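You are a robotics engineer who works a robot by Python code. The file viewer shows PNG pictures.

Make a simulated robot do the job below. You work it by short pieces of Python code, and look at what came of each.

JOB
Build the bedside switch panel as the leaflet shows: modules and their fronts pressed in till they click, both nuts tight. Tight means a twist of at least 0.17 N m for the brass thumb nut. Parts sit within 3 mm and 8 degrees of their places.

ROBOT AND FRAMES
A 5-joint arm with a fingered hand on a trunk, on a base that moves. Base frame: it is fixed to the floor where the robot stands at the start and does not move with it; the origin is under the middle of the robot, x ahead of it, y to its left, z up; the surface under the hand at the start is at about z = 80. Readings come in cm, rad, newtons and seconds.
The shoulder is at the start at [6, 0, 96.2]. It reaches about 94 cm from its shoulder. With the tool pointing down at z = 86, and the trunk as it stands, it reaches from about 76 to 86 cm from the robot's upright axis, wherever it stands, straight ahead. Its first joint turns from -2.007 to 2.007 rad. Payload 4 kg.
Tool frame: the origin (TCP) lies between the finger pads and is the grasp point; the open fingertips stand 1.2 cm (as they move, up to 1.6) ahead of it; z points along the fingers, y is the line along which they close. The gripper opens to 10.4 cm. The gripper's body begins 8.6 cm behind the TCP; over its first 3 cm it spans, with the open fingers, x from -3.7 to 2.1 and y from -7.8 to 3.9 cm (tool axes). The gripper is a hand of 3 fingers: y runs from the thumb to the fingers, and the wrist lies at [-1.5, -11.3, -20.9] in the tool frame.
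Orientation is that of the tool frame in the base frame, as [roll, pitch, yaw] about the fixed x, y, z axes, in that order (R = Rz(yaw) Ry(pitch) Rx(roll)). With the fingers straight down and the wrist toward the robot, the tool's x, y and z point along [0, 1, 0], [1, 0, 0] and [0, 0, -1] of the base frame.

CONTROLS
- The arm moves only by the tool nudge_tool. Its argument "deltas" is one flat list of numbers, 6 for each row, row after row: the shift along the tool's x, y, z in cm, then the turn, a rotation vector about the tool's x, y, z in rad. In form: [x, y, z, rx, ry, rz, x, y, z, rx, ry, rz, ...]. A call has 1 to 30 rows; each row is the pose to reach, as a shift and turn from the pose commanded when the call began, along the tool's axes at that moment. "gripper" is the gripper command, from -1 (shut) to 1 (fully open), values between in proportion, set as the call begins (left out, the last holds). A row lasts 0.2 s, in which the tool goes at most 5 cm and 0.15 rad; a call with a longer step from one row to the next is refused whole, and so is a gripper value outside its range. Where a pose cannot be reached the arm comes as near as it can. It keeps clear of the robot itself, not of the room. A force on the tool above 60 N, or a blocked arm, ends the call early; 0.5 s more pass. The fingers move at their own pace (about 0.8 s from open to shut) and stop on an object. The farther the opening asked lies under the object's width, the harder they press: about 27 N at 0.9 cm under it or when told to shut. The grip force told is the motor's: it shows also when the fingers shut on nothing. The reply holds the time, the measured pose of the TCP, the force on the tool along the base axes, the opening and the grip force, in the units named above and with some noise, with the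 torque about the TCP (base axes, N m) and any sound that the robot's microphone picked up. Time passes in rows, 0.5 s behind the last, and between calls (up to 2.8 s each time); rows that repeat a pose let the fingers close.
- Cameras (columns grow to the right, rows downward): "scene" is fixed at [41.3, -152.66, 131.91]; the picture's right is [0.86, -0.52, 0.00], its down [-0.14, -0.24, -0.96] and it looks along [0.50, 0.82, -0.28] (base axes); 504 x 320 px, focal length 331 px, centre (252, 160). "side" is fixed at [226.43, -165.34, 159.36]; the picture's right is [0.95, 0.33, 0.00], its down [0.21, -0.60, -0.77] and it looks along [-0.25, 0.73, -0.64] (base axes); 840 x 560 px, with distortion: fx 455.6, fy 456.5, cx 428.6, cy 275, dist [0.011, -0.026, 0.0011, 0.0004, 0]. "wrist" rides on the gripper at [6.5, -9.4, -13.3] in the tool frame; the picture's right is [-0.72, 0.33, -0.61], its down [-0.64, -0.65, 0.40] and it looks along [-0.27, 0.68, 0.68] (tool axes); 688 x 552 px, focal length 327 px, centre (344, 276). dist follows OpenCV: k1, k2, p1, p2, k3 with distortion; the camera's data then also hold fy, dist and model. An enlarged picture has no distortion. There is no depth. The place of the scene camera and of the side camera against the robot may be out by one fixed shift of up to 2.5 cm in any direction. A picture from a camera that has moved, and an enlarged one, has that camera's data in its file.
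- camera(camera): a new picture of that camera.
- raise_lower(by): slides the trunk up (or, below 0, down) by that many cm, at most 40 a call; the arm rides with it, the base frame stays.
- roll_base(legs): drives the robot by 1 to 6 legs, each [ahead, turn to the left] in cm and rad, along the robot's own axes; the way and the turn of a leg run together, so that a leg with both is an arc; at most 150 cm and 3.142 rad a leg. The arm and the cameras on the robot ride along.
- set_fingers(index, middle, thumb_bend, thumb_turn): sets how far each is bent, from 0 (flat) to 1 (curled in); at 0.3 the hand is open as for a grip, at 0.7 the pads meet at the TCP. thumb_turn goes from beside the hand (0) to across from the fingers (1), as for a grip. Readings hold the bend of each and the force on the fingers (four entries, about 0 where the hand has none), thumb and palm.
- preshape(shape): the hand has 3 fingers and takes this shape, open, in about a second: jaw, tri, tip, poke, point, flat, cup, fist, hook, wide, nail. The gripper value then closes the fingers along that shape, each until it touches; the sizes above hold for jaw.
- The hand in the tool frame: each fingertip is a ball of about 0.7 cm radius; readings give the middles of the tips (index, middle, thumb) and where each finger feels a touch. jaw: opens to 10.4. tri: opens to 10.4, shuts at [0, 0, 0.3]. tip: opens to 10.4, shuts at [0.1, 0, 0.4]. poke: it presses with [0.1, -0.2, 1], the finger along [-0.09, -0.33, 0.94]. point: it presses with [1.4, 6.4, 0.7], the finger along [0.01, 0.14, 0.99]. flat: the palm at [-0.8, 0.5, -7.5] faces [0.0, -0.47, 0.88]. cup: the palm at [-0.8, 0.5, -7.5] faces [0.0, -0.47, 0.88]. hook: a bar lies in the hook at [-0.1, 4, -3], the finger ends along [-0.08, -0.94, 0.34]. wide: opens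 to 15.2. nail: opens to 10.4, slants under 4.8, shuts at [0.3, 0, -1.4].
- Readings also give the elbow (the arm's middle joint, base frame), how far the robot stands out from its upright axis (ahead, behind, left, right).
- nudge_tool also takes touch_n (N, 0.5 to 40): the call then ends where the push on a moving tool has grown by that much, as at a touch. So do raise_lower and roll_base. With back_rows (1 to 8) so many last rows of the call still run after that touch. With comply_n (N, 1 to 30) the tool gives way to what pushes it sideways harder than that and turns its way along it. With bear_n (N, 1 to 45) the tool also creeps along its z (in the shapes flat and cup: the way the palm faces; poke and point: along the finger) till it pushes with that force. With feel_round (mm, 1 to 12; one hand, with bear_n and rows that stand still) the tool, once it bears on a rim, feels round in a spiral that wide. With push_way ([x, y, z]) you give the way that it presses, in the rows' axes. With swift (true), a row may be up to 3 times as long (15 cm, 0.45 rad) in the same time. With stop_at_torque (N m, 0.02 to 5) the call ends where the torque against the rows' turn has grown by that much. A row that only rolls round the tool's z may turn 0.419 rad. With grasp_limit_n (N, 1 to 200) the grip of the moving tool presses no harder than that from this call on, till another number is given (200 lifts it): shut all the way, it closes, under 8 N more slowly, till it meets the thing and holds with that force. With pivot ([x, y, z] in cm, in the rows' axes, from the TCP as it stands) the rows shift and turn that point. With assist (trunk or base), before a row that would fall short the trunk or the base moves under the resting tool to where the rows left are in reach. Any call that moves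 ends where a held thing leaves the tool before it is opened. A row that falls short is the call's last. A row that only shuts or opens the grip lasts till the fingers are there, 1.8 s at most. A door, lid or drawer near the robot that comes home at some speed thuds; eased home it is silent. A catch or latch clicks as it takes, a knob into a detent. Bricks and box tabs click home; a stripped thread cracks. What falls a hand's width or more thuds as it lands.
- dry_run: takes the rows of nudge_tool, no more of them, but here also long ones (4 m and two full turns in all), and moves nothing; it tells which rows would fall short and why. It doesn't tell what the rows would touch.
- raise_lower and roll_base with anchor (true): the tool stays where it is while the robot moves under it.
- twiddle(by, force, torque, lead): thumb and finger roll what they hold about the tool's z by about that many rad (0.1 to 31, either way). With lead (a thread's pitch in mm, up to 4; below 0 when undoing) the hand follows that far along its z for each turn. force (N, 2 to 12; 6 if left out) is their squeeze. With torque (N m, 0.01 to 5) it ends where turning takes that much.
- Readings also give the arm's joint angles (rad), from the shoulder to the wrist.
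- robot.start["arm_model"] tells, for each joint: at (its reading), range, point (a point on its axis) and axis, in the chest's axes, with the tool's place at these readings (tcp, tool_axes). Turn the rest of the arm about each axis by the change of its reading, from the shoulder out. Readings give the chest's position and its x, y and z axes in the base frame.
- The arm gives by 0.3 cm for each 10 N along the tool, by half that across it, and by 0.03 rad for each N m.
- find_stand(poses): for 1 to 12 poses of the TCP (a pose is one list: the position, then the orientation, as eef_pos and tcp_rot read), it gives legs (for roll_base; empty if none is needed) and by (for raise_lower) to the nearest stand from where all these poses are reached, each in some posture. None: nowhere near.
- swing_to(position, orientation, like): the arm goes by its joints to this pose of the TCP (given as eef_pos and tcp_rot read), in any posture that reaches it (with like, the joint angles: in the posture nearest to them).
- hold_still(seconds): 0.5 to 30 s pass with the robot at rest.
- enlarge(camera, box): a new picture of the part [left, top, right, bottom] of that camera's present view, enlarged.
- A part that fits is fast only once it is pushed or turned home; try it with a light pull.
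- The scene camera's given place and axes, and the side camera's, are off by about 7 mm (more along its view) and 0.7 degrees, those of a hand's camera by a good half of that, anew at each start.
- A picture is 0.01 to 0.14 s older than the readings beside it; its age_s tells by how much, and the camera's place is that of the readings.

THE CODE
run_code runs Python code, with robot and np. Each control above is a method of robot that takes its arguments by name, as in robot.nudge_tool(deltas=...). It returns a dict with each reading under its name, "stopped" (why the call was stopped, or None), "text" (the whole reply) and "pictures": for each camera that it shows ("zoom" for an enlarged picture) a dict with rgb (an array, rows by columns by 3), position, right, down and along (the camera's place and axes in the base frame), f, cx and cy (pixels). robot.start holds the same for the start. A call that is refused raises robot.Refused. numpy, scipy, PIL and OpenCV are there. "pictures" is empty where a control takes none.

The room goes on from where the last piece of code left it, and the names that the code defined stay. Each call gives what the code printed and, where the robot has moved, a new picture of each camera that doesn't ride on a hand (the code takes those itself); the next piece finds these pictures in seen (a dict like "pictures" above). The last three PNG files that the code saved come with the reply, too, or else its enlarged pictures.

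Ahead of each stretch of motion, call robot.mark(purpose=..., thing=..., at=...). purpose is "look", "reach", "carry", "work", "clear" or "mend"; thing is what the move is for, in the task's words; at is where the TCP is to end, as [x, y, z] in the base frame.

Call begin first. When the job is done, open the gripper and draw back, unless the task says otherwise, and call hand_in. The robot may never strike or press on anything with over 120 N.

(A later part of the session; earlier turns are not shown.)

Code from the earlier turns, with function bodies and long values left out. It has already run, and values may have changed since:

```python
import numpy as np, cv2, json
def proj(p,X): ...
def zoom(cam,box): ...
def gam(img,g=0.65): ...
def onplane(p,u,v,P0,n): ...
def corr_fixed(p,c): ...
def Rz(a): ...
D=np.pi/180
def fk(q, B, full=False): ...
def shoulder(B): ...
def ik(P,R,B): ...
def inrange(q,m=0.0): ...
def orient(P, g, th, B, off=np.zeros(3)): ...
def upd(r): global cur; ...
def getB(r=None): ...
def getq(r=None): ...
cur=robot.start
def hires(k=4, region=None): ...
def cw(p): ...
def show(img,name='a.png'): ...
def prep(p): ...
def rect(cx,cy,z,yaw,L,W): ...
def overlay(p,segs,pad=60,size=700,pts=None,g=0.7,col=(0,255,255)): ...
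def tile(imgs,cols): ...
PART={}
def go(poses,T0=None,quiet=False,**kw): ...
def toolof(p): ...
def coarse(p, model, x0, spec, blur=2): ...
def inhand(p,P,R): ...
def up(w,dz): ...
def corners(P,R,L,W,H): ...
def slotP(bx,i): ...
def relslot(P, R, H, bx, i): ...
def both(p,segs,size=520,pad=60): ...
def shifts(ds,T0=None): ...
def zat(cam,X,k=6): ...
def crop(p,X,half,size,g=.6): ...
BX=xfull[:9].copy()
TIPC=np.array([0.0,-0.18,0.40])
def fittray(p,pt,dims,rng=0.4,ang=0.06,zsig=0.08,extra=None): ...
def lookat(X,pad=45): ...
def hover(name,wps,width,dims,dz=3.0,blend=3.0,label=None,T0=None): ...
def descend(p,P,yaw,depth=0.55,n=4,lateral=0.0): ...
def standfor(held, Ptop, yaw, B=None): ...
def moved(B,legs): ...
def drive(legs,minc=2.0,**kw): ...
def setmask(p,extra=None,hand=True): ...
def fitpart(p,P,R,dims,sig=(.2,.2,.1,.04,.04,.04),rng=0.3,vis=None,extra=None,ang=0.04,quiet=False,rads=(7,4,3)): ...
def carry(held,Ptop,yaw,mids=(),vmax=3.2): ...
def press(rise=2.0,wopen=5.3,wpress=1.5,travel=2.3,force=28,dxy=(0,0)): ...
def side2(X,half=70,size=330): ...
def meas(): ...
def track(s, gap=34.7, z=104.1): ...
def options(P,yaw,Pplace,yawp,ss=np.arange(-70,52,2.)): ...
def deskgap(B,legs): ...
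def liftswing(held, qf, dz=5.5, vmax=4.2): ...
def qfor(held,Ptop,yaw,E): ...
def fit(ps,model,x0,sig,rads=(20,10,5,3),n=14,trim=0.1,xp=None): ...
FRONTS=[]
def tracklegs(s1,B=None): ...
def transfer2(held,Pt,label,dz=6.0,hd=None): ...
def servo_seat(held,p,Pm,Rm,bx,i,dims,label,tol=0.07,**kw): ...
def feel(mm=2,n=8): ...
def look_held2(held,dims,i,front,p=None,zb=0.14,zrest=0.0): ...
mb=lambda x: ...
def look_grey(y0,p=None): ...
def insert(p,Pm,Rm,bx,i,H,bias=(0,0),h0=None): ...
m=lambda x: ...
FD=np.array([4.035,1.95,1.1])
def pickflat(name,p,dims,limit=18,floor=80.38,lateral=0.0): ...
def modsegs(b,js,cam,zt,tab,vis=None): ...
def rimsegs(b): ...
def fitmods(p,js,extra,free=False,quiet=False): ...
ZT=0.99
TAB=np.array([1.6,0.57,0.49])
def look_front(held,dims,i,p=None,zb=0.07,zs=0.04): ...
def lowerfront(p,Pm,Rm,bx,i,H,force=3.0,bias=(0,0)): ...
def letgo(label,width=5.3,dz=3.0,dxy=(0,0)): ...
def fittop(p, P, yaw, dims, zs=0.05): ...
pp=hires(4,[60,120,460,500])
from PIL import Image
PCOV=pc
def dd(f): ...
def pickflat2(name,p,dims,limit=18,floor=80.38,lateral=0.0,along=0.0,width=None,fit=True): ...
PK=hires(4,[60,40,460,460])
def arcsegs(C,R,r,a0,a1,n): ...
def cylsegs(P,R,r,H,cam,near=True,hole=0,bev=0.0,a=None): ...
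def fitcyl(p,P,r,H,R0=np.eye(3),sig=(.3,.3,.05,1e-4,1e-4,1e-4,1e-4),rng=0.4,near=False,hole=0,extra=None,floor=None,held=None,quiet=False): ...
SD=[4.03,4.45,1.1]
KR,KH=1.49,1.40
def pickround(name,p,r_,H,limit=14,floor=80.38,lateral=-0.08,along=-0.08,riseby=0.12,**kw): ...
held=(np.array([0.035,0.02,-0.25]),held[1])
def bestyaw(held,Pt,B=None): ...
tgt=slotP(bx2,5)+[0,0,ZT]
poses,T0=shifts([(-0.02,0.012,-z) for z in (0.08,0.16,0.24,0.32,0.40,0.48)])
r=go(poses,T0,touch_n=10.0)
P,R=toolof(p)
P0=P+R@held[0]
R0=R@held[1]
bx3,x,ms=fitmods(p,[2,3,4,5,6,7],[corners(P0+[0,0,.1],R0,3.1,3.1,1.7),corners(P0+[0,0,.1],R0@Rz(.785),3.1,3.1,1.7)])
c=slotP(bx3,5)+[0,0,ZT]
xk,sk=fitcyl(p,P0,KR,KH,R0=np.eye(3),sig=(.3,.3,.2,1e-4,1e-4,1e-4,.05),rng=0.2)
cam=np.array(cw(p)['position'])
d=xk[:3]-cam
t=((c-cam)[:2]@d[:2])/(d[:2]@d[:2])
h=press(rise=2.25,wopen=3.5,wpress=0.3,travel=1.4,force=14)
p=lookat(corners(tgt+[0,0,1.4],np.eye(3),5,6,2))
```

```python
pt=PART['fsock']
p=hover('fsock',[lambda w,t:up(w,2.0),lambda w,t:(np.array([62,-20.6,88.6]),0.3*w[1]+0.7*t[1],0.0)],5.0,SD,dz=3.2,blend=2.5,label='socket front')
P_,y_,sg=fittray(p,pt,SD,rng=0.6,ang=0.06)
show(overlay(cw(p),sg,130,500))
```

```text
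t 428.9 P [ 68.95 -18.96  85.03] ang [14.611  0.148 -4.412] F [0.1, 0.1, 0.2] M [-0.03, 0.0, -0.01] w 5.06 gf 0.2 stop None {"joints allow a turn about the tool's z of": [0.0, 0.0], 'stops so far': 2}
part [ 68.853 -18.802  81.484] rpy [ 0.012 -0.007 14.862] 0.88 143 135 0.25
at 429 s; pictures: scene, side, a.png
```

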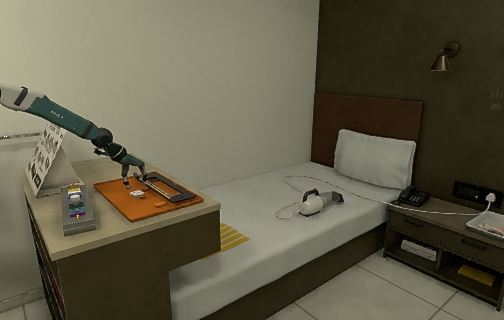

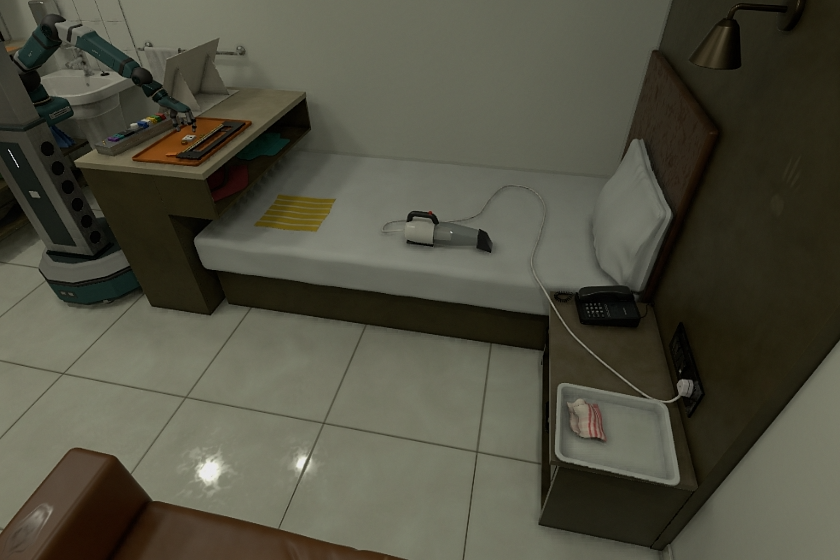

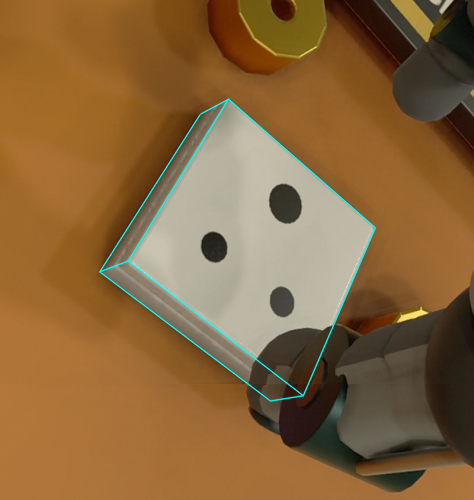

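```python
pt['p']=P_.copy();pt['yaw']=float(y_)
held,im0=pickflat2('fsock',p,SD)
assert 3.2<cur['width']<3.9
Pt=slotP(BX,6)+[0,0,ZT+0.5+SD[2]+0.3]
transfer2(held,Pt,'socket front')
def look_front2(held,dims,i,js,zb=0.07,zs=0.04,occl=()):
    p=hires(4,[100,160,560,552]);P,R=toolof(p);P0=P+R@held[0];R0=R@held[1]
    ex=[corners(P0+[0,0,.1],R0,*(np.array(dims)+.25))]+list(occl)
    bx,x,ms=fitmods(p,js,ex)
    best=None
    for dy in (0,-2,2):
        Pm,Rm,sg=fitpart(p,P0,Rz(dy*D)@R0,dims,rng=0.12,ang=0.015,sig=(.2,.2,zs,.04,.02,.04),extra=list(occl) or None)
    return p,bx,P0,R0
kn=[corners(slotP(BX,5)+[0,0,ZT+KH+.1],Rz(a),3.0,3.0,1.6) for a in (0,.52,1.05)]
p,bx,P0,R0=look_front2(held,SD,6,[3,4,5,6,7,8],occl=kn)
Pm,Rm,sg=fitpart(p,P0,R0,SD,rng=0.12,ang=0.015,sig=(.2,.2,.04,.04,.02,.04),extra=kn)
print('in hand',inhand(p,Pm,Rm)[0],cur['fingertips'])
show(tile([im0,both(p,sg+modsegs(bx,[5,6],np.array(p['position']),ZT,TAB),500,40)],1))
```

```text
touch at 81.63 True [[0.21, 3.38, 1.22], None, None] 5.0
w 3.44 [-0.2, 0.1, 0.8] [[-0.16, 1.96, 0.49], None, [0.04, -2.08, 0.27]] [[-0.14, 2.38, 0.44], [-0.94, -0.47, -5.56], [-0.07, -2.59, 0.32]]
part [ 68.839 -19.107  81.479] rpy [ 0.234 -0.635 14.171] 0.72 110 99 0.36
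in hand [-0.164 -0.127  0.191] tips middle -0.105
legs [[6.338 0.   ]] gap 34.9 qf [ 1.861  0.244  2.224  0.034 -0.154]
base [ -0.01 -30.42] 98.48 planned [  0.1   -30.401] 98.44 off lane -0.22 stop None None
tilt left 0.03
t 439.0 P [ 46.61 -29.44  86.84] ang [-1.196  0.776 -4.527] F [-0.1, -0.1, 0.0] M [0.0, 0.0, -0.02] w 3.34 gf 17.7 stop None {'mean force': [-0.27, -0.19, -0.4], 'touch': [[-0.14, 1.95, 0.43], None, [-0.07, -2.12, 0.31]], "joints allow a turn about the tool's z of": [0.0, 0.0], 'stops so far': 2}
mods [ 46.897 -10.698  83.965] -1.81  0.63 258 201 0.72
part [ 46.395 -29.573  86.682] rpy [ 0.075  0.202 -0.952] 0.7 110 97 0.34
part [ 46.393 -29.572  86.685] rpy [ 0.06   0.223 -0.98 ] 0.64 109 96 0.3
part [ 46.368 -29.571  86.683] rpy [ 0.224 -0.737 -0.455] 0.71 110 97 0.37
part [ 46.395 -29.573  86.682] rpy [ 0.075  0.202 -0.952] 0.7 110 97 0.34
in hand [-0.2   -0.147  0.199] [[-0.14, 2.38, 0.44], [-0.92, -0.14, -5.75], [-0.12, -2.64, 0.34]]
at 439 s; pictures: scene, side, a.png
```

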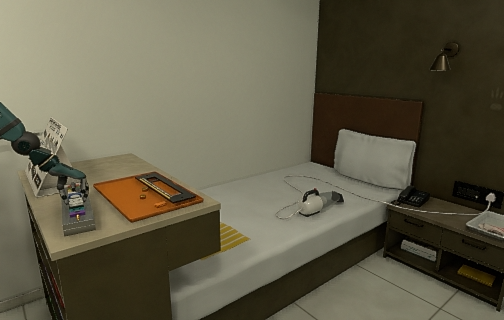

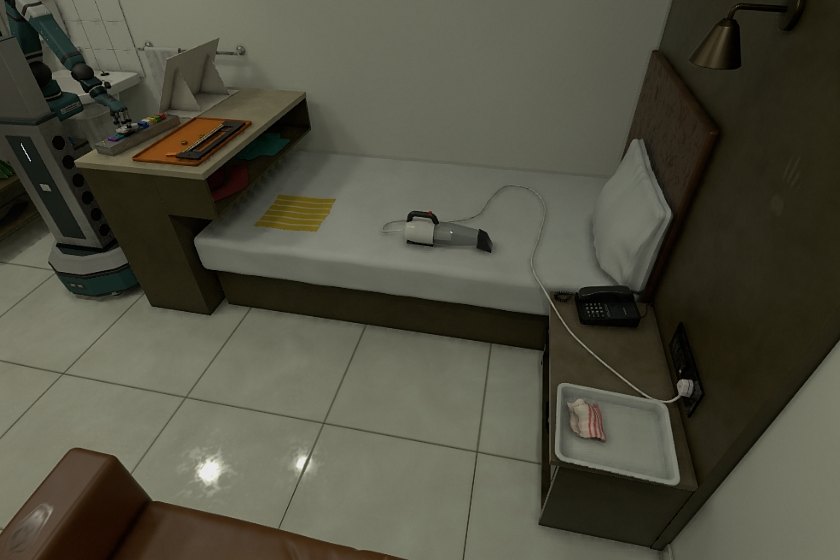

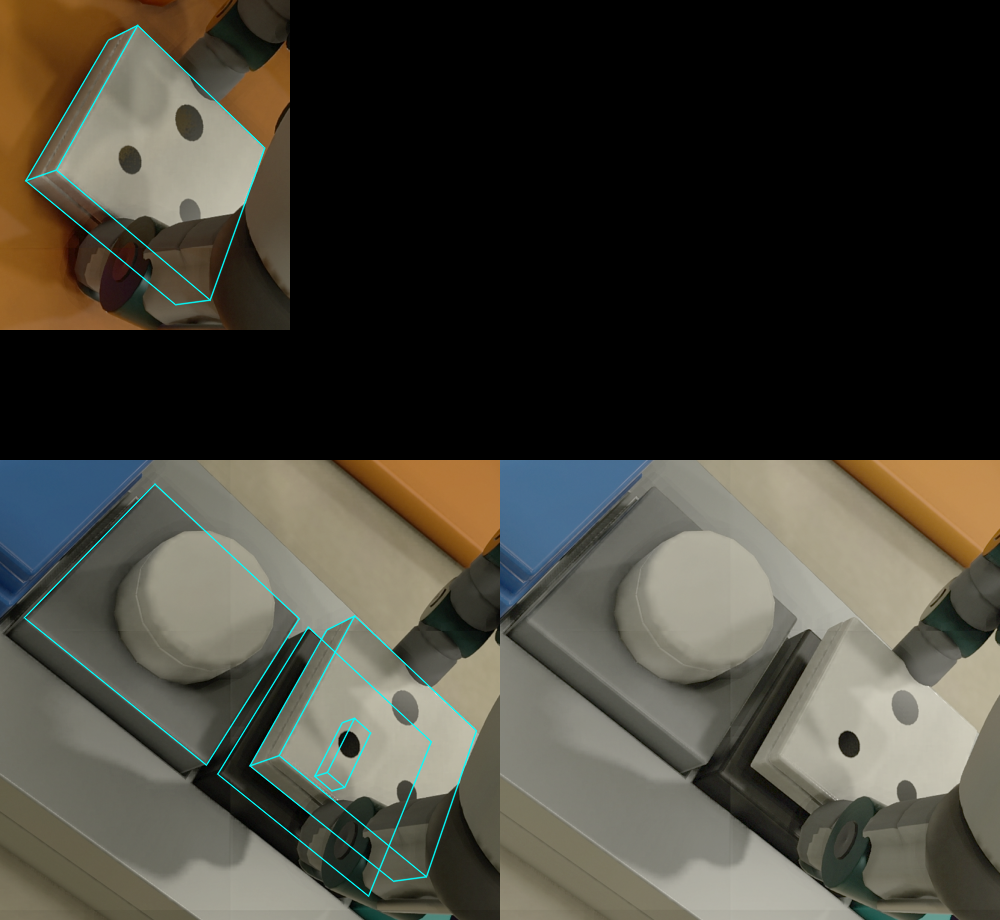

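```python
def zbfix(p,bx,i,zb=0.07):
    d=slotP(bx,i)+[0,0,ZT]-np.array(cw(p)['position']);b=bx.copy();b[:3]-=d*(zb/d[2]);return b
bx2=zbfix(p,bx,6);relslot(Pm-[0,0,ZT],Rm,SD[2],bx2,6)
robot.mark(purpose='work',thing='socket front',at=list(slotP(bx2,6)+[0,0,ZT+FD[2]+0.2]))
r=lowerfront(p,Pm,Rm,bx2,6,SD[2],force=4.5)
print(meas()[0],r.get('touch'))
```

```text
bottom against slot [ 0.049 -0.104  0.698] rpy [0.075 0.202 0.862]
stopped True [0.4, -1.1, 0.3] snap
[ 46.47  -29.348  86.198] [[0.05, 2.06, 0.45], None, [-0.14, -2.05, 0.32]]
at 442 s; pictures: scene, side
```

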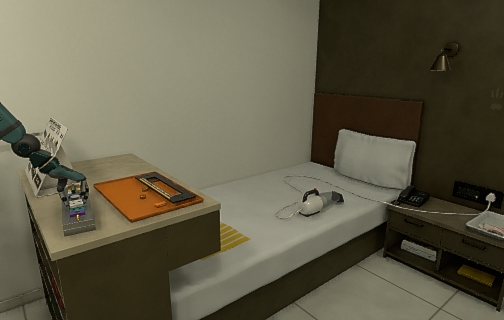

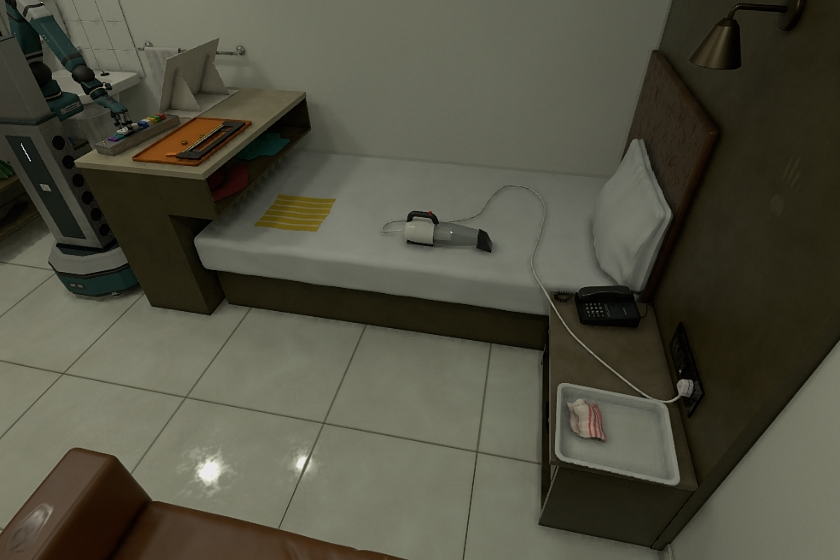

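```python
FRONTS.append(6)
def covsegs(x,cam,parts=('outer','win','holes','side')):
    P=np.array(x[:3]);R=Rz(x[3]);L,W,H,wl,ww,hs,hd=x[4:11];s=[]
    if 'outer' in parts:s+=rect(*P,x[3],W,L)
    if 'win' in parts:s+=rect(*P,x[3],ww,wl)
    if 'holes' in parts:
        for k in(-1,1):s+=rect(*(P+R@[0,k*hd/2,0]),x[3],hs,hs)
    if 'side' in parts:s.append((P+R@[-W/2,-L/2,-H],P+R@[-W/2,L/2,-H]))
    return s
x0=np.array([79.3,-17.0,82.0,8.3*D,36.96,8.93,0.8,26.7,4.6,0.8,33.5])
prep(PCOV);PCOV['held']=False;setmask(PCOV);q=cw(PCOV);cam=np.array(q['position'])
m_=lambda x:covsegs(x,cam,('outer','win','holes'))
for z in (81.9,82.3,82.7):
    x0[2]=z
    c0=onplane(q,*proj(q,np.array([[80.2,-17.5,81.5]]))[0],[0,0,z],[0,0,1]);x0[:2]=c0[:2]
    x,sc=coarse(q,m_,x0,{0:(0.6,0.06),1:(0.6,0.06),3:(0.02,0.005)})
    x,inf=fit(q,m_,x,np.array([.4,.4,1e-4,.02,1,.3,1e-4,1,.3,.1,1]),rads=(20,10,5,3),n=20,trim=0.08)
    print(x,x[3]/D,sc,inf['n'],inf['inl'],inf['med'])
show(overlay(q,covsegs(x,cam),30,1100))
```

```text
[ 80.452 -16.65   81.9     0.145  37.1     9.685   0.8    26.47    4.266   0.517  34.354] 8.285942617146539 0.6552764949591162 181 164 0.15
[ 79.953 -16.984  82.3     0.145  37.608   9.031   0.8    27.179   4.652   0.726  33.672] 8.314636748590111 0.6512953477454662 291 279 0.2
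[ 79.593 -16.66   82.7     0.145  36.84    8.847   0.8    26.624   4.557   0.711  32.985] 8.314672747084629 0.7060221837923999 291 279 0.2
at 442 s; pictures: a.png
```

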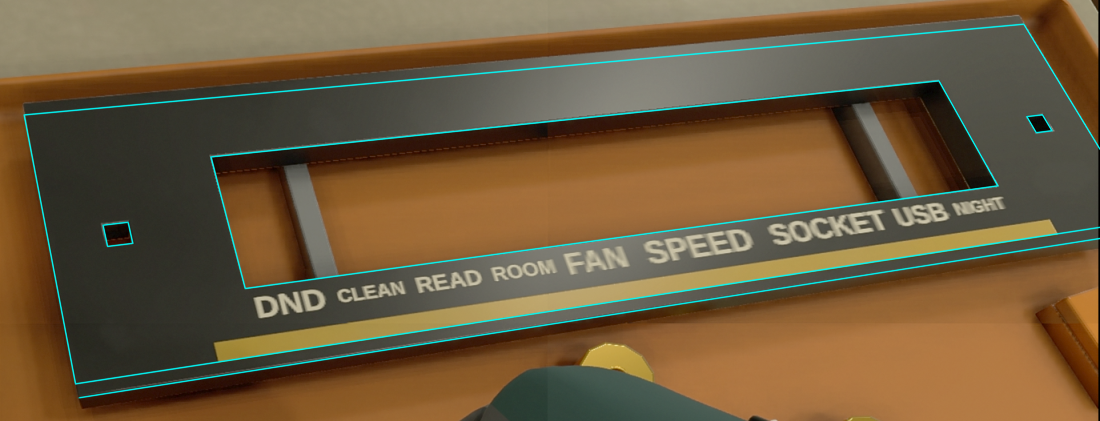

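```python
x0=np.array([79.85,-16.9,82.4,8.3*D,37.4,10.1,0.8,27.05,4.63,0.72,33.5])
x,inf=fit(q,m_,x0,np.array([.4,.4,1e-4,.02,1,.3,1e-4,1,.3,.1,1]),rads=(12,8,5,3),n=20,trim=0.08)
print(x,x[3]/D,inf['n'],inf['inl'],inf['med'])
XC=x.copy()
ims=[overlay(q,covsegs(x,cam),30,1000)]
for nm in ('PK','pp','ph','pg'):
    pp_=globals()[nm];print(nm,cw(pp_)['position'],pp_['f'])
ims.append(overlay(cw(PK),covsegs(x,cam),30,700))
show(tile(ims,1))
```

```text
[ 79.867 -16.903  82.4     0.145  37.419   9.811   0.8    27.041   4.628   0.722  33.5  ] 8.318668346587334 313 297 0.22
PK [ 55.009 -17.537  98.853] 1309.2
pp [ 54.278   5.037 103.114] 1309.2
Traceback (most recent call last):
  File "code151", line 7, in <module>
    pp_=globals()[nm];print(nm,cw(pp_)['position'],pp_['f'])
                               ~~^^^^^
  File "code9", line 10, in corr_wrist
    q=dict(p); R0=camR(p); R=R0@Rot.from_rotvec(c[3:]).as_matrix()
TypeError: 'numpy.float64' object is not iterable
at 442 s; pictures: none, as the robot has not moved
```

```python
dd(cw)
c=globals().get('c');print(type(c))
```

```text
cw corr_wrist p CW call2 return_v

<class 'numpy.ndarray'>
at 442 s; pictures: none, as the robot has not moved
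```

```python
res=[]
for nm in ('PK','pp'):
    pk=globals()[nm];prep(pk);pk['held']=False;setmask(pk)
qs=[cw(PCOV),cw(PK),cw(pp)]
def mall(x):return [covsegs(x,cam,('outer','win','holes'))]*3
ims=[overlay(qq,covsegs(XC,cam),30,900) for qq in qs]
show(tile(ims,1))
```

```text
at 442 s; pictures: none, as the robot has not moved
```

```python
im=tile(ims,1);print(im.shape);Image.fromarray(im).save('c1.png')
```

```text
(2700, 900, 3)
at 442 s; pictures: none, as the robot has not moved
```

```python
for k,i_ in enumerate(ims):
    print(i_.shape);Image.fromarray(i_).save(f'c{k}.png')
```

```text
(362, 900, 3)
(616, 900, 3)
(900, 855, 3)
at 442 s; pictures: c0.png, c1.png, c2.png
```

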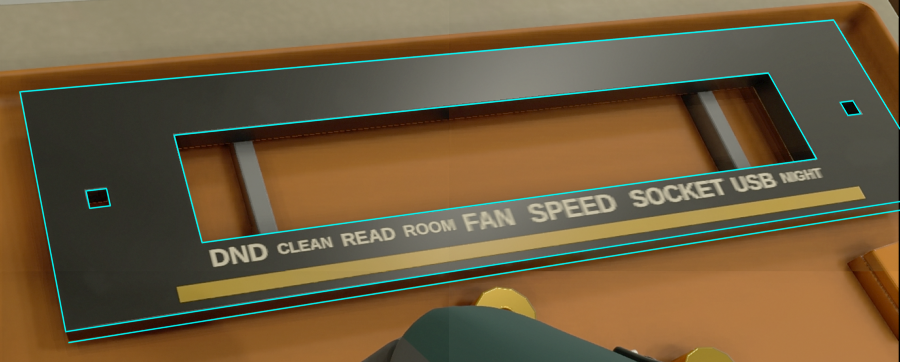

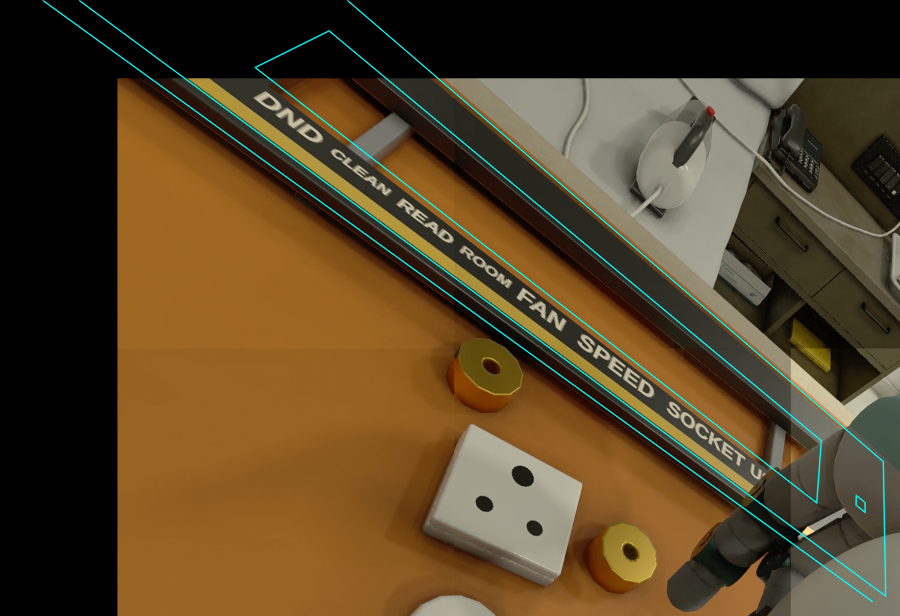

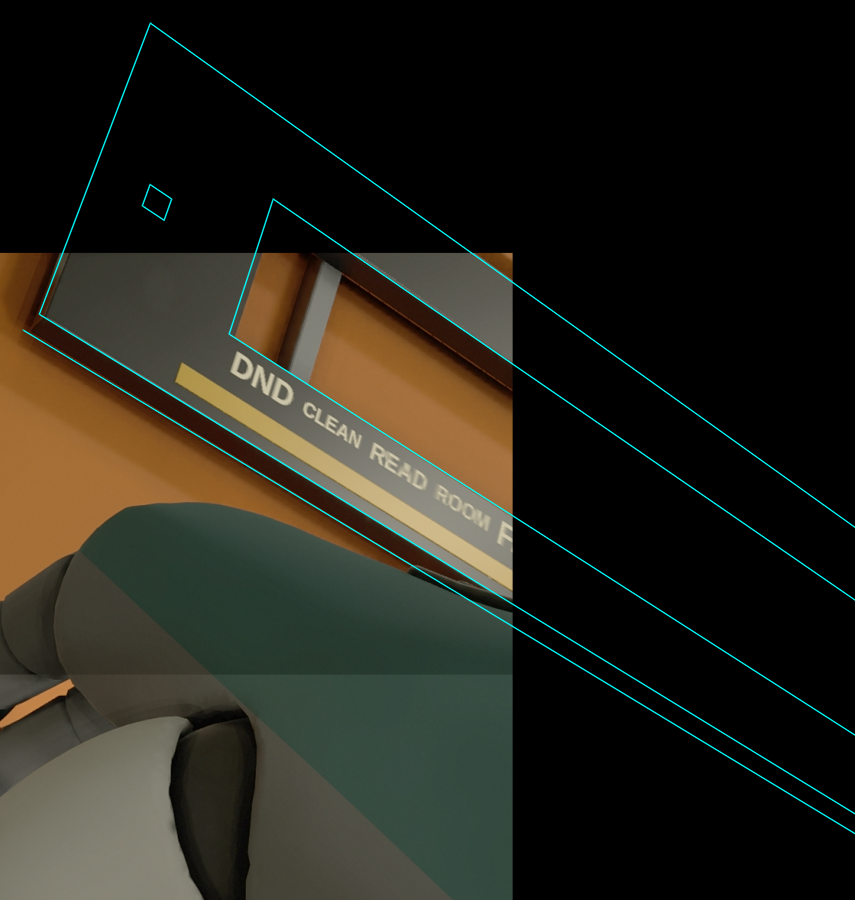

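```python
def rescale(x,cam,z):
    k=(cam[2]-z)/(cam[2]-x[2]);y=x.copy();y[:3]=cam+(x[:3]-cam)*k;y[4:]*=k;return y
XC=rescale(XC,cam,82.1) if XC[2]>82.3 else XC;print(XC,cam)
Rc=Rz(XC[3])
def loc_view(p,z,x0,x1,y0,y1,s):
    q=cw(p);xs=np.linspace(x1,x0,int((x1-x0)*s));ys=np.linspace(y1,y0,int((y1-y0)*s))
    G=np.stack(np.meshgrid(xs,ys,indexing='ij'),-1);W=np.c_[G.reshape(-1,2),np.zeros(G.shape[0]*G.shape[1])]@Rc.T+[XC[0],XC[1],z]
    uv=proj(q,W).reshape(G.shape).astype(np.float32);im=gam(cv2.remap(p['rgb'],uv[...,0],uv[...,1],cv2.INTER_LINEAR),.6).copy()
    for v in range(int(np.ceil(x0)),int(x1)+1):
        r_=int((x1-v)*s);cv2.line(im,(0,r_),(25,r_),(0,255,255),1);cv2.putText(im,str(v),(28,r_+4),0,.4,(0,255,255))
    for v in range(int(np.ceil(y0)),int(y1)+1,2):
        c_=int((y1-v)*s);cv2.line(im,(c_,0),(c_,10),(0,255,255),1);cv2.putText(im,str(v),(c_-6,22),0,.4,(0,255,255))
    return im
Image.fromarray(loc_view(PCOV,81.38,3,9,-8,8,60)).save('c0.png')
Image.fromarray(loc_view(PCOV,81.5,-11,-3,-21,3,42)).save('c1.png')
print(Rc.T@(PART['forange']['p']-XC[:3]),Rc.T@(PART['nut1']['p']-XC[:3]))
```

```text
[ 80.137 -17.146  82.1     0.145  37.995   9.962   0.812  27.457   4.699   0.733  34.016] [ 62.333  -1.077 101.887]
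[ -8.682 -16.269  -0.6  ] [-6.819  2.691 -0.52 ]
at 442 s; pictures: c0.png, c1.png
```

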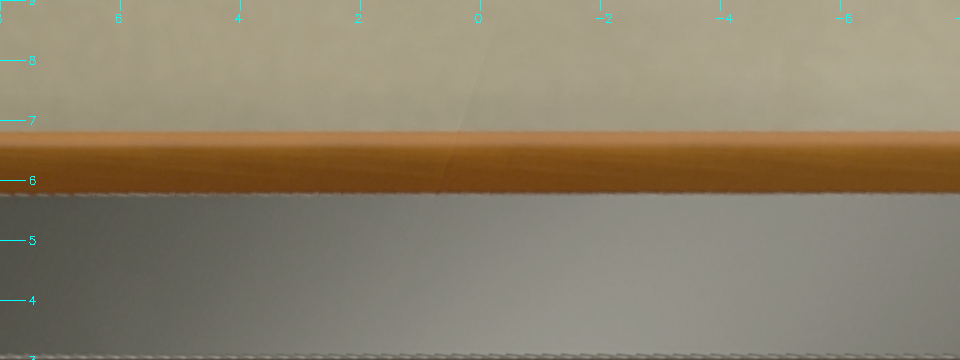

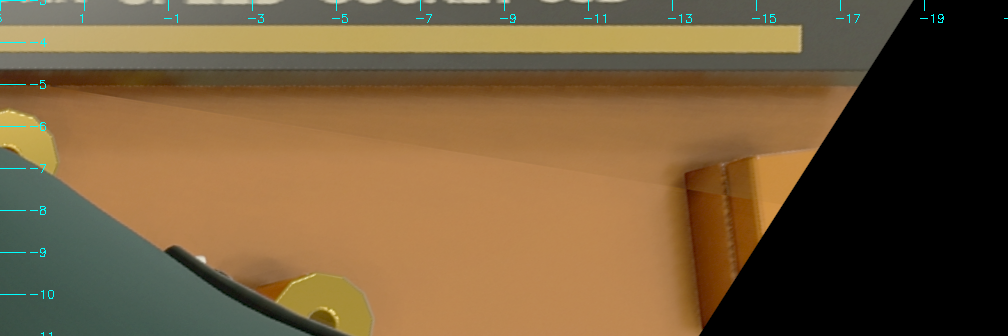

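```python
letgo('socket front',5.0,3.4)
pchk=hires(4,[100,100,560,552]);PSOCK=pchk
pt=PART['forange']
robot.mark(purpose='reach',thing='orange front',at=list(pt['p']))
legs=tracklegs(4);print(legs,deskgap(getB(),legs));drive(legs)
pt['p']=pt['p']+[-0.4,-0.1,0]
p=hover('forange',[lambda w,t:(np.array([64,-40,88.0]),0.4*w[1]+0.6*t[1],0.0)],4.8,FD,dz=3.2,blend=5,label='orange front')
pt['p']=pt['p']-[-0.4,-0.1,0]
p=hires(4,[100,40,560,500])
P_,y_,sg=fittray(p,pt,FD,rng=0.7,ang=0.08)
show(tile([overlay(cw(p),sg+covsegs(XC,cam)[:0],200,500),crop(pchk,slotP(BX,6)+[0,1,1.5],400,500)],2))
```

```text
[[-20.3058295279404, 0]] 34.8
base [  2.95 -51.05] 98.31 planned [  2.995 -50.544] 98.48 off lane 0.03 stop None None
t 448.1 P [ 73.74 -34.54  84.96] ang [15.192  0.034 -5.558] F [0.2, -0.2, -0.7] M [0.0, 0.01, -0.03] w 4.67 gf 0.1 stop None {"joints allow a turn about the tool's z of": [0.0, 0.0], 'stops so far': 2}
part [ 73.965 -34.507  81.395] rpy [ 0.006  0.004 15.283] 0.97 169 143 0.31
at 448 s; pictures: scene, side, a.png
```

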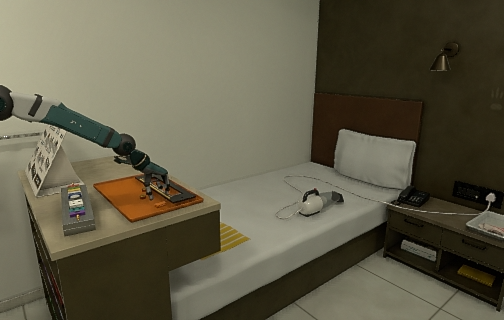

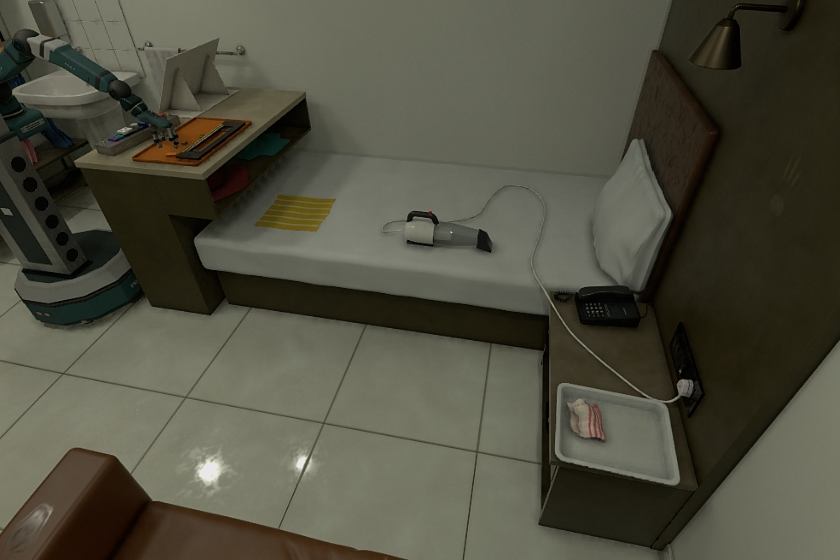

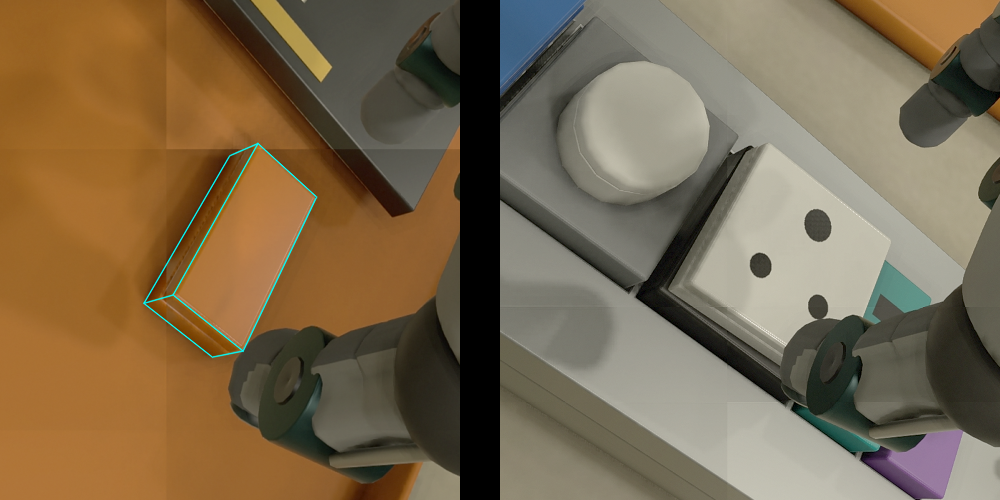

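```python
pt['p']=P_.copy();pt['yaw']=float(y_)
PC2=p;prep(p);p['held']=False;setmask(p);q2=cw(p)
m2=lambda x:covsegs(x,cam,('outer','win','holes','side'))
x,sc=coarse(q2,m2,XC,{0:(0.5,0.05),1:(0.5,0.05),2:(0.3,0.1)})
x,inf=fit(q2,m2,x,np.array([.4,.4,.4,.02,1e-4,1e-4,.3,1e-4,1e-4,1e-4,1e-4]),rads=(12,8,5,3),n=40,trim=0.02)
print(x,x[3]/D,sc,inf['n'],inf['inl'],inf['med']);XC2=x.copy()
print(Rz(x[3]).T@(P_+Rz(y_)@[2.02,0,0]-x[:3]),cur['fingertips'])
o=overlay(q2,m2(x),0,1400);Image.fromarray(o[:,o.shape[1]//3:]).save('c0.png')
```

```text
[ 80.159 -17.317  81.933   0.145  37.995   9.962   0.713  27.457   4.699   0.733  34.016] 8.287458370046679 0.46137178310887306 222 203 0.2
[ -6.602 -15.872  -0.538] [[-0.05, 3.06, 0.43], [-1.0, -0.4, -4.67], [0.05, -3.21, 0.29]]
at 448 s; pictures: c0.png
```

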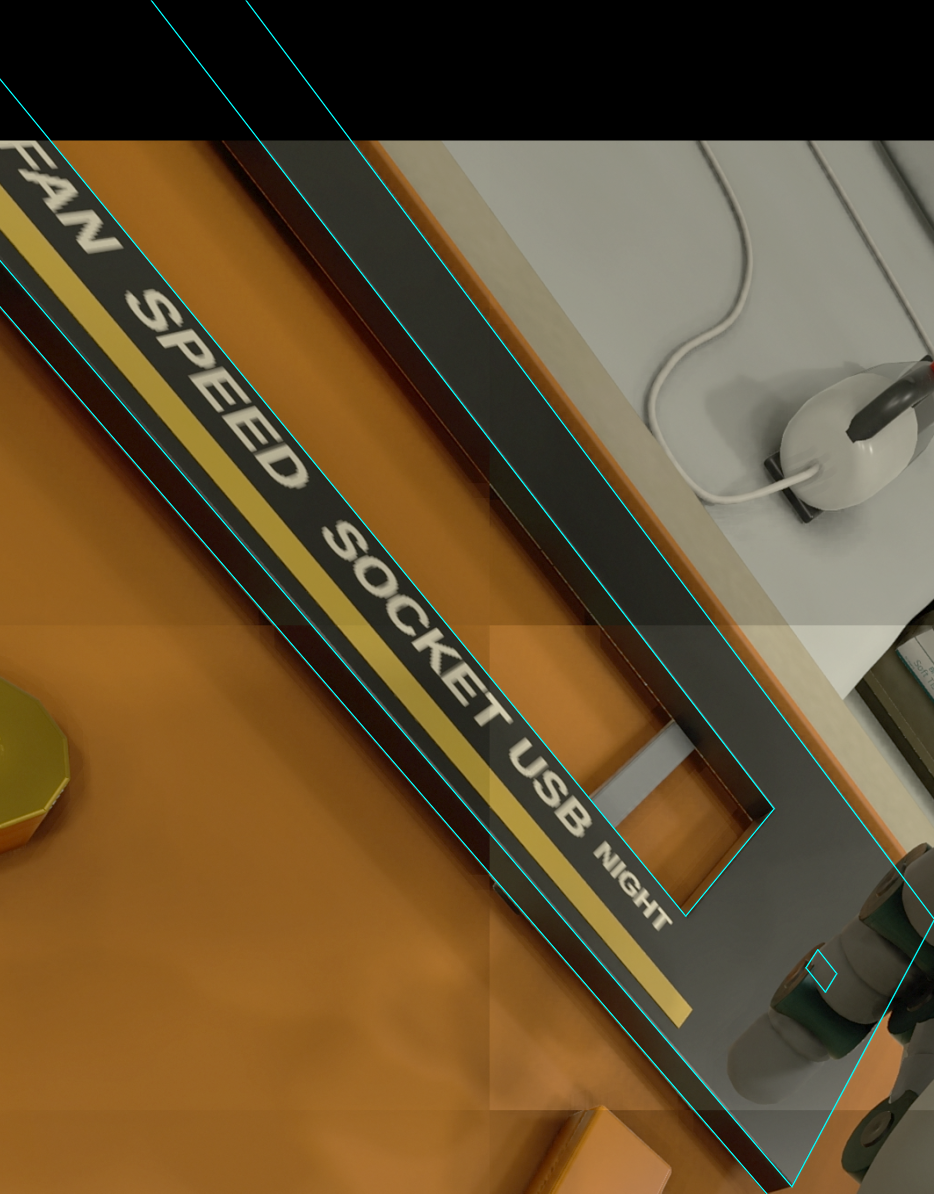

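```python
ax=Rz(pt['yaw'])@[1,0,0]
Pq=pt['p']-0.6*ax
poses,T0=descend(p,Pq,pt['yaw'],Pq[2]-(80.38+0.75+1.2),n=4,lateral=-0.05)
last=poses[-1]
poses+=[(last[0]-[0,0,d_]-ax*min(0.28,max(0,(d_-0.3)*0.45)),last[1]) for d_ in np.arange(0.15,1.81,0.15)]
r=go(poses,T0,touch_n=2.5,quiet=True);z=meas()[0][2]
print('touch at',round(z,2),bool(r['stopped']),r.get('touch'),r['width'],r['contact_force'])
assert r['stopped'] and z<81.85
r=upd(robot.nudge_tool(deltas=[0,0,-0.05,0,0,0]*3,gripper=-1,grasp_limit_n=18))
print('w',r['width'],r['contact_force'],r.get('touch'),r['fingertips'])
pg=lookat(corners(pt['p']-0.5*ax,Rz(pt['yaw']),*FD),70)
Pt_,Rt_=toolof(pg);tp=np.array(r['fingertips']);mid=Pt_+Rt_@((tp[0]+tp[2])/2)
P0=pt['p']+ax*((mid-pt['p'])@ax)
Pm,Rm,sg=fitpart(pg,P0,Rz(pt['yaw']),FD,sig=(.2,.2,.1,.02,.02,.04),rng=0.28)
held=inhand(pg,Pm,Rm);print(held[0]);show(both(pg,sg,450,60))
```

```text
touch at 81.64 True [[0.27, 3.43, 1.2], None, None] 4.73 [-0.3, 0.2, 0.3]
w 3.61 [-0.5, -0.6, -0.1] [[0.02, 2.0, 0.4], None, [-0.02, -2.05, 0.35]] [[0.14, 2.41, 0.38], [-0.93, -0.4, -5.26], [0.0, -2.57, 0.14]]
part [ 73.134 -34.839  81.436] rpy [ 0.07  -0.198 17.308] 0.73 116 87 0.42
[-0.102 -0.099  0.242]
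at 453 s; pictures: scene, side, a.png
```

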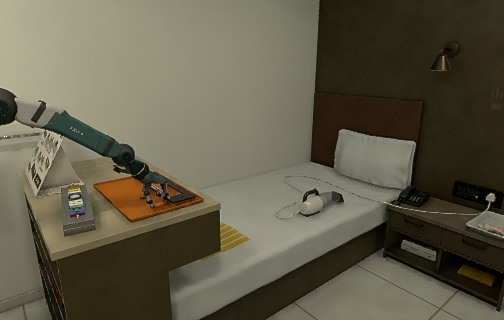

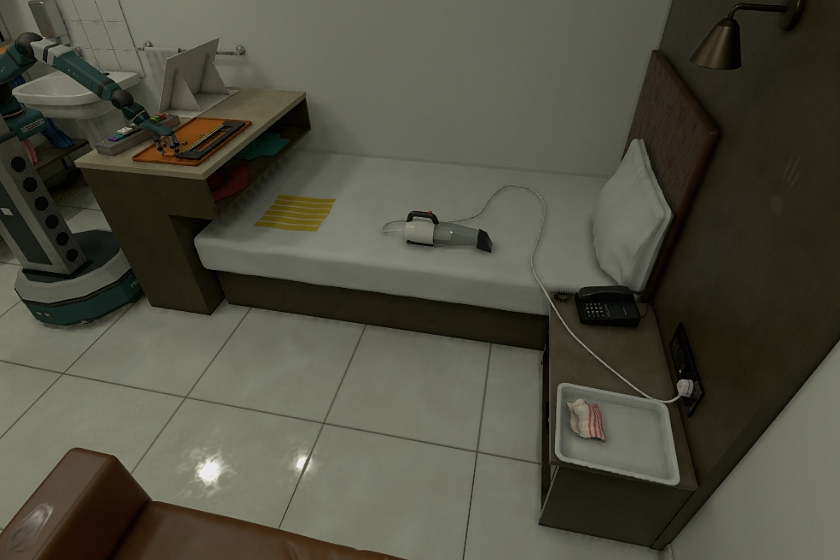

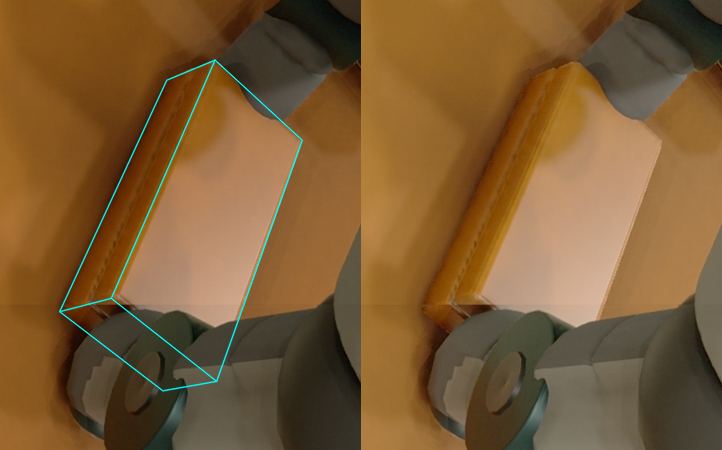

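```python
Pt=slotP(BX,8)+[0,0,ZT+0.5+FD[2]+0.3]
robot.mark(purpose='carry',thing='orange front',at=list(Pt))
sp=20+standfor(held,Pt,BX[3],track(20));legs=tracklegs(sp);E=moved(getB(),legs)
legs[-1][0]+=standfor(held,Pt,BX[3],E);E=moved(getB(),legs)
qf=qfor(held,Pt+[0.3,0,2.6],BX[3],E);print(sp,legs,deskgap(getB(),legs),qf,inrange(qf,0.01))
q0=getq();qm=qf.copy();qm[0]=qf[0]-0.2
print(fk(qm,getB())[0],fk(qm,E)[0])
```

```text
21.518861350664814 [[18.14586985350181, 0]] 34.9 [ 1.913  0.24   2.234  0.016 -0.163] True
[ 49.956 -44.086  89.591] [ 47.324 -26.131  89.591]
at 453 s; pictures: none, as the robot has not moved
```

```python
qm=qf.copy();qm[0]-=0.13
liftswing(held,qm,6.0);drive(legs);carry(held,Pt,BX[3],mids=(lambda w,t:(t[0]+[0,0.5,2.0],t[1],t[2]),),vmax=2.2)
p,Pm,Rm,bx,im=look_front(held,FD,8)
show(tile([im,crop(p,slotP(bx,8)+[0,0.5,1.5],300,440)],2))
```

```text
base [  0.49 -33.37] 98.57 planned [  0.319 -33.116] 98.34 off lane -0.11 stop None None
tilt left 0.19
t 459.5 P [ 46.21 -35.76  86.93] ang [-4.018  0.205 -5.386] F [1.0, -0.8, -0.7] M [0.04, 0.03, -0.02] w 3.63 gf 18.2 stop None {'mean force': [0.11, -0.2, 0.11], 'touch': [[-0.02, 2.02, 0.41], None, [-0.07, -2.1, 0.23]], "joints allow a turn about the tool's z of": [0.0, 0.0], 'stops so far': 2}
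mods [ 46.846 -10.804  83.893] -1.71  0.52 217 172 0.59
part [ 46.11  -35.902  86.644] rpy [ 0.858 -0.213 -2.527] 0.75 119 103 0.38
in hand [-0.132 -0.105  0.263] tips [0.03 2.42 0.41] [ 0.   -2.57  0.14]
bottom against slot [-0.023 -0.067  0.731] rpy [ 0.858 -0.213 -0.813]
at 460 s; pictures: scene, side, a.png
```

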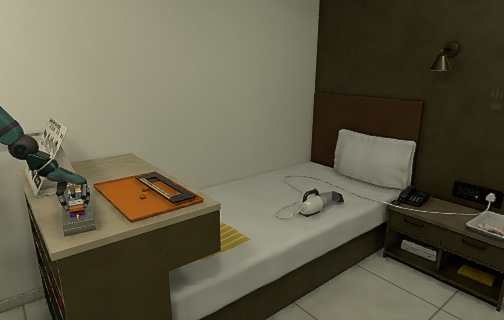

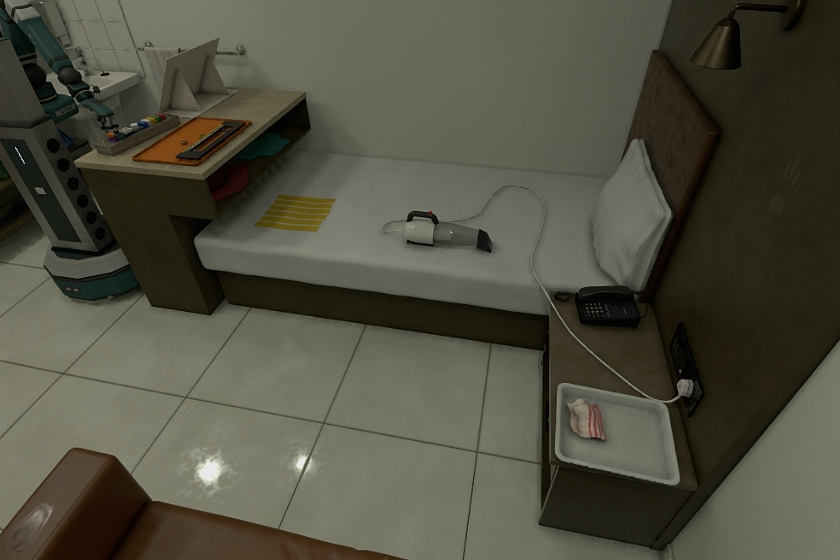

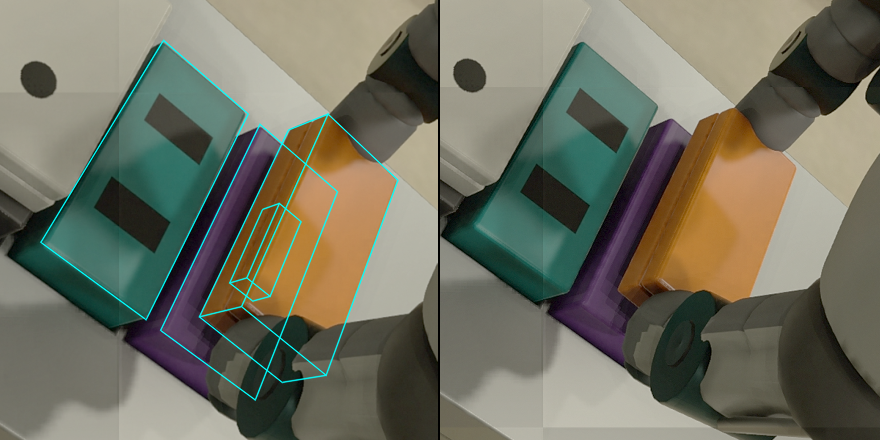

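```python
robot.mark(purpose='work',thing='orange front',at=list(slotP(bx,8)+[0,0,ZT+FD[2]+0.25]))
r=lowerfront(p,Pm,Rm,bx,8,FD[2],force=4.5)
print(meas()[0],r.get('touch'))
```

```text
stopped False [-1.8, 1.5, 3.0] snap
[ 46.289 -35.723  86.169] [[0.08, 1.9, 0.39], None, [-0.02, -2.13, 0.29]]
at 462 s; pictures: scene, side
```

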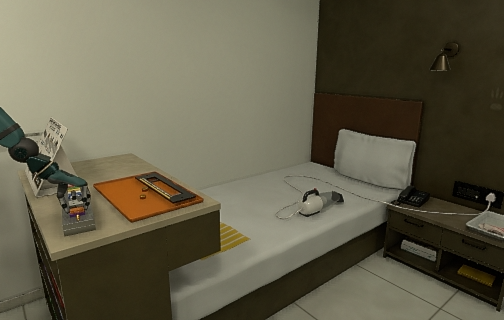

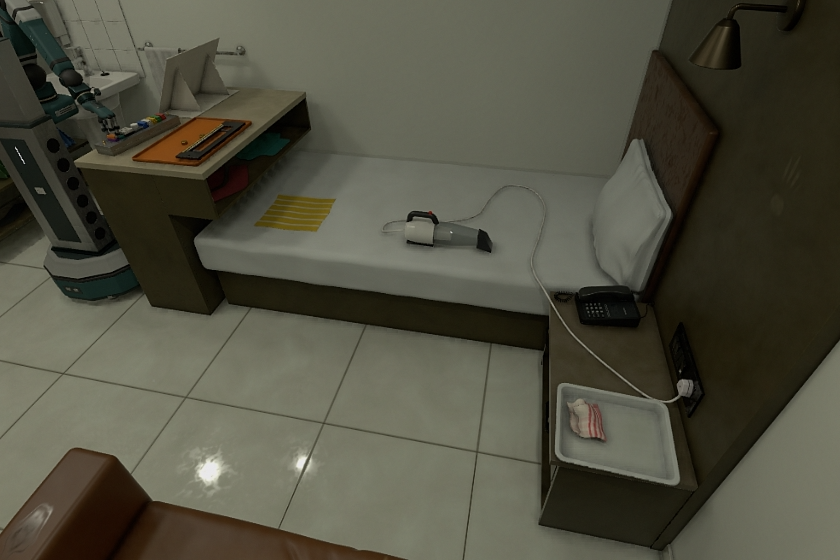

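```python
FRONTS.append(8)
CC=np.array([80.15,-17.25,82.05]);CY=8.3*D
BC=(slotP(BX,0)+slotP(BX,8))/2;print(BC)
for o in options(CC-[0,0,0.35],CY,BC+[0,0,0.4],BX[3],np.arange(14,46,2.)): print('   ',o)
for s in (20,24,28,32):
    B1=track(s);R,ph_=orient(CC-[0,0,.35],CY,0,B1,TIPC);qq=ik(CC-[0,0,.35]-R@TIPC,R,B1);print(s,B1,shoulder(B1),qq,None if qq is None else np.linalg.norm(fk(qq,B1)[0]-(CC-[0,0,.35]-R@TIPC)))
print(robot.start['arm_model']);dd(deskgap)
```

```text
[ 46.54  -23.288  83.871]
20 [  0.771 -34.7   104.1     1.702] [ -0.012 -28.752 104.11 ] None None
24 [  0.249 -30.735 104.1     1.702] [ -0.534 -24.786 104.11 ] None None
28 [ -0.273 -26.769 104.1     1.702] [ -1.056 -20.82  104.11 ] None None
32 [ -0.795 -22.803 104.1     1.702] [ -1.578 -16.854 104.11 ] None None
{'at': [0.59271, 0.36216, 0.0, 1.41878, 0.0, 0.71471, 0.00593], 'range': [[-1.95477, 1.95477], [-0.31416, 2.70526], [0.0, 0.0], [0.03491, 2.56563], [0.0, 0.0], [-2.00713, 2.00713], [-3.00197, 3.00197]], 'point': [[6.0, 0.0, -9.99], [6.0, 0.0, 0.01], [8.99, -2.02, 9.53], [18.87, -8.67, 30.42], [28.72, -15.31, 31.7], [48.28, -28.48, 26.67], [51.77, -30.84, 21.08]], 'axis': [[0.0, 0.0, -1.0], [0.5587, 0.8294, 0.0], [0.0, 0.0, 0.0], [0.5587, 0.8294, 0.0], [0.0, 0.0, 0.0], [0.5587, 0.8294, 0.0], [0.4992, -0.3363, -0.7985]], 'slides': [False, False, False, False, False, False, False], 'tcp': [58.55, -33.56, 5.76], 'tool_axes': [[0.5626, 0.8267, 0.0036], [0.8267, -0.5626, 0.0001], [0.0021, 0.0029, -1.0]]}
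deskgap np array|self np cos|self HD call1 np sin|self HD call1 build_li2 call1 =t np array|self np sin|self HD call1 unary_ne np cos|self HD call1 build_li2 call1 =n np array|self 37.985 -50.0 build_li2 call1 =C 99 =g enumerate legs call1 get_iter for_iter135 unpack_s2 =i unpack_s2 =s, tt np linspace|self 0 1 15 call3 get_iter for_iter100 =u moved B list legs None i binary_s call1 s, u * tt, u * build_li2 build_li1 + call2 None 2 binary_s C - =v min g np hypot|self max v, n @ 0 call2 max v, t @ unary_ne 0 call2 call2 call2 =g jump_bac end_for jump_bac end_for round float g call1 1 call2 return_v
at 462 s; pictures: none, as the robot has not moved
```

```python
dd(zat);dd(corr_fixed);dd(side2)
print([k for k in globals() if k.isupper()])
B=getB();print(B,cur['stands out'],robot.start.get('stands out'))
z1_=zoom('side',[0,190,180,310]);Image.fromarray(gam(z1_['rgb'],.55)).save('c0.png')
z2_=zoom('scene',[0,170,200,320]);Image.fromarray(gam(z2_['rgb'],.5)).save('c1.png')
```

```text
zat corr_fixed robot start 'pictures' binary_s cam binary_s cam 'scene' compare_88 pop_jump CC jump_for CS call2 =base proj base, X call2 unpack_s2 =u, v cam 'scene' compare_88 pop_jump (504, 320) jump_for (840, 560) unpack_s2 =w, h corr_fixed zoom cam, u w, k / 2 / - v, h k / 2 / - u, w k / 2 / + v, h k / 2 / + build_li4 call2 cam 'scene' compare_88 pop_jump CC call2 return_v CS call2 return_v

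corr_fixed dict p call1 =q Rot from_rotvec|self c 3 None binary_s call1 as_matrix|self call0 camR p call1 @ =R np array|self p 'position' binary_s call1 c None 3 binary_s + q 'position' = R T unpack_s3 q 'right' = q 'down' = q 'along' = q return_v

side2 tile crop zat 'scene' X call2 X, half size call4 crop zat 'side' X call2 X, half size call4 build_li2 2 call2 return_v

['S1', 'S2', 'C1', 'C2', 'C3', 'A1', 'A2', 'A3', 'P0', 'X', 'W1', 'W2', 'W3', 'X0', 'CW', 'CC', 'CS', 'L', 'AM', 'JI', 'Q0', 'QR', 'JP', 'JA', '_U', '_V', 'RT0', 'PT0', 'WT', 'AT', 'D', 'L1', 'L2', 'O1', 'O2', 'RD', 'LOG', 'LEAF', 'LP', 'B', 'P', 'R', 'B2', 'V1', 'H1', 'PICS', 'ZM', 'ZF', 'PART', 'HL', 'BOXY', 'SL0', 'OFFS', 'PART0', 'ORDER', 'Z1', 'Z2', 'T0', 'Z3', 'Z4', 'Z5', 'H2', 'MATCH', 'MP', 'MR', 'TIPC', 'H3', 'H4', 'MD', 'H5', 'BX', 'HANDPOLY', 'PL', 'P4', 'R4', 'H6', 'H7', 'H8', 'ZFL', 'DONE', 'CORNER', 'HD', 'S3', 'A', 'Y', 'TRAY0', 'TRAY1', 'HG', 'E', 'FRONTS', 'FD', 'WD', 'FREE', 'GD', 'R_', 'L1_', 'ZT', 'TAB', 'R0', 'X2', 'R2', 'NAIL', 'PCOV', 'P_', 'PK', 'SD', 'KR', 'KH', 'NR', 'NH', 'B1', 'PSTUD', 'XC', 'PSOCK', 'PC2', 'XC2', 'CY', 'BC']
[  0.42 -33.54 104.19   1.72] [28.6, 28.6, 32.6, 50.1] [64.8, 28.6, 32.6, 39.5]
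at 462 s; pictures: c0.png, c1.png
```

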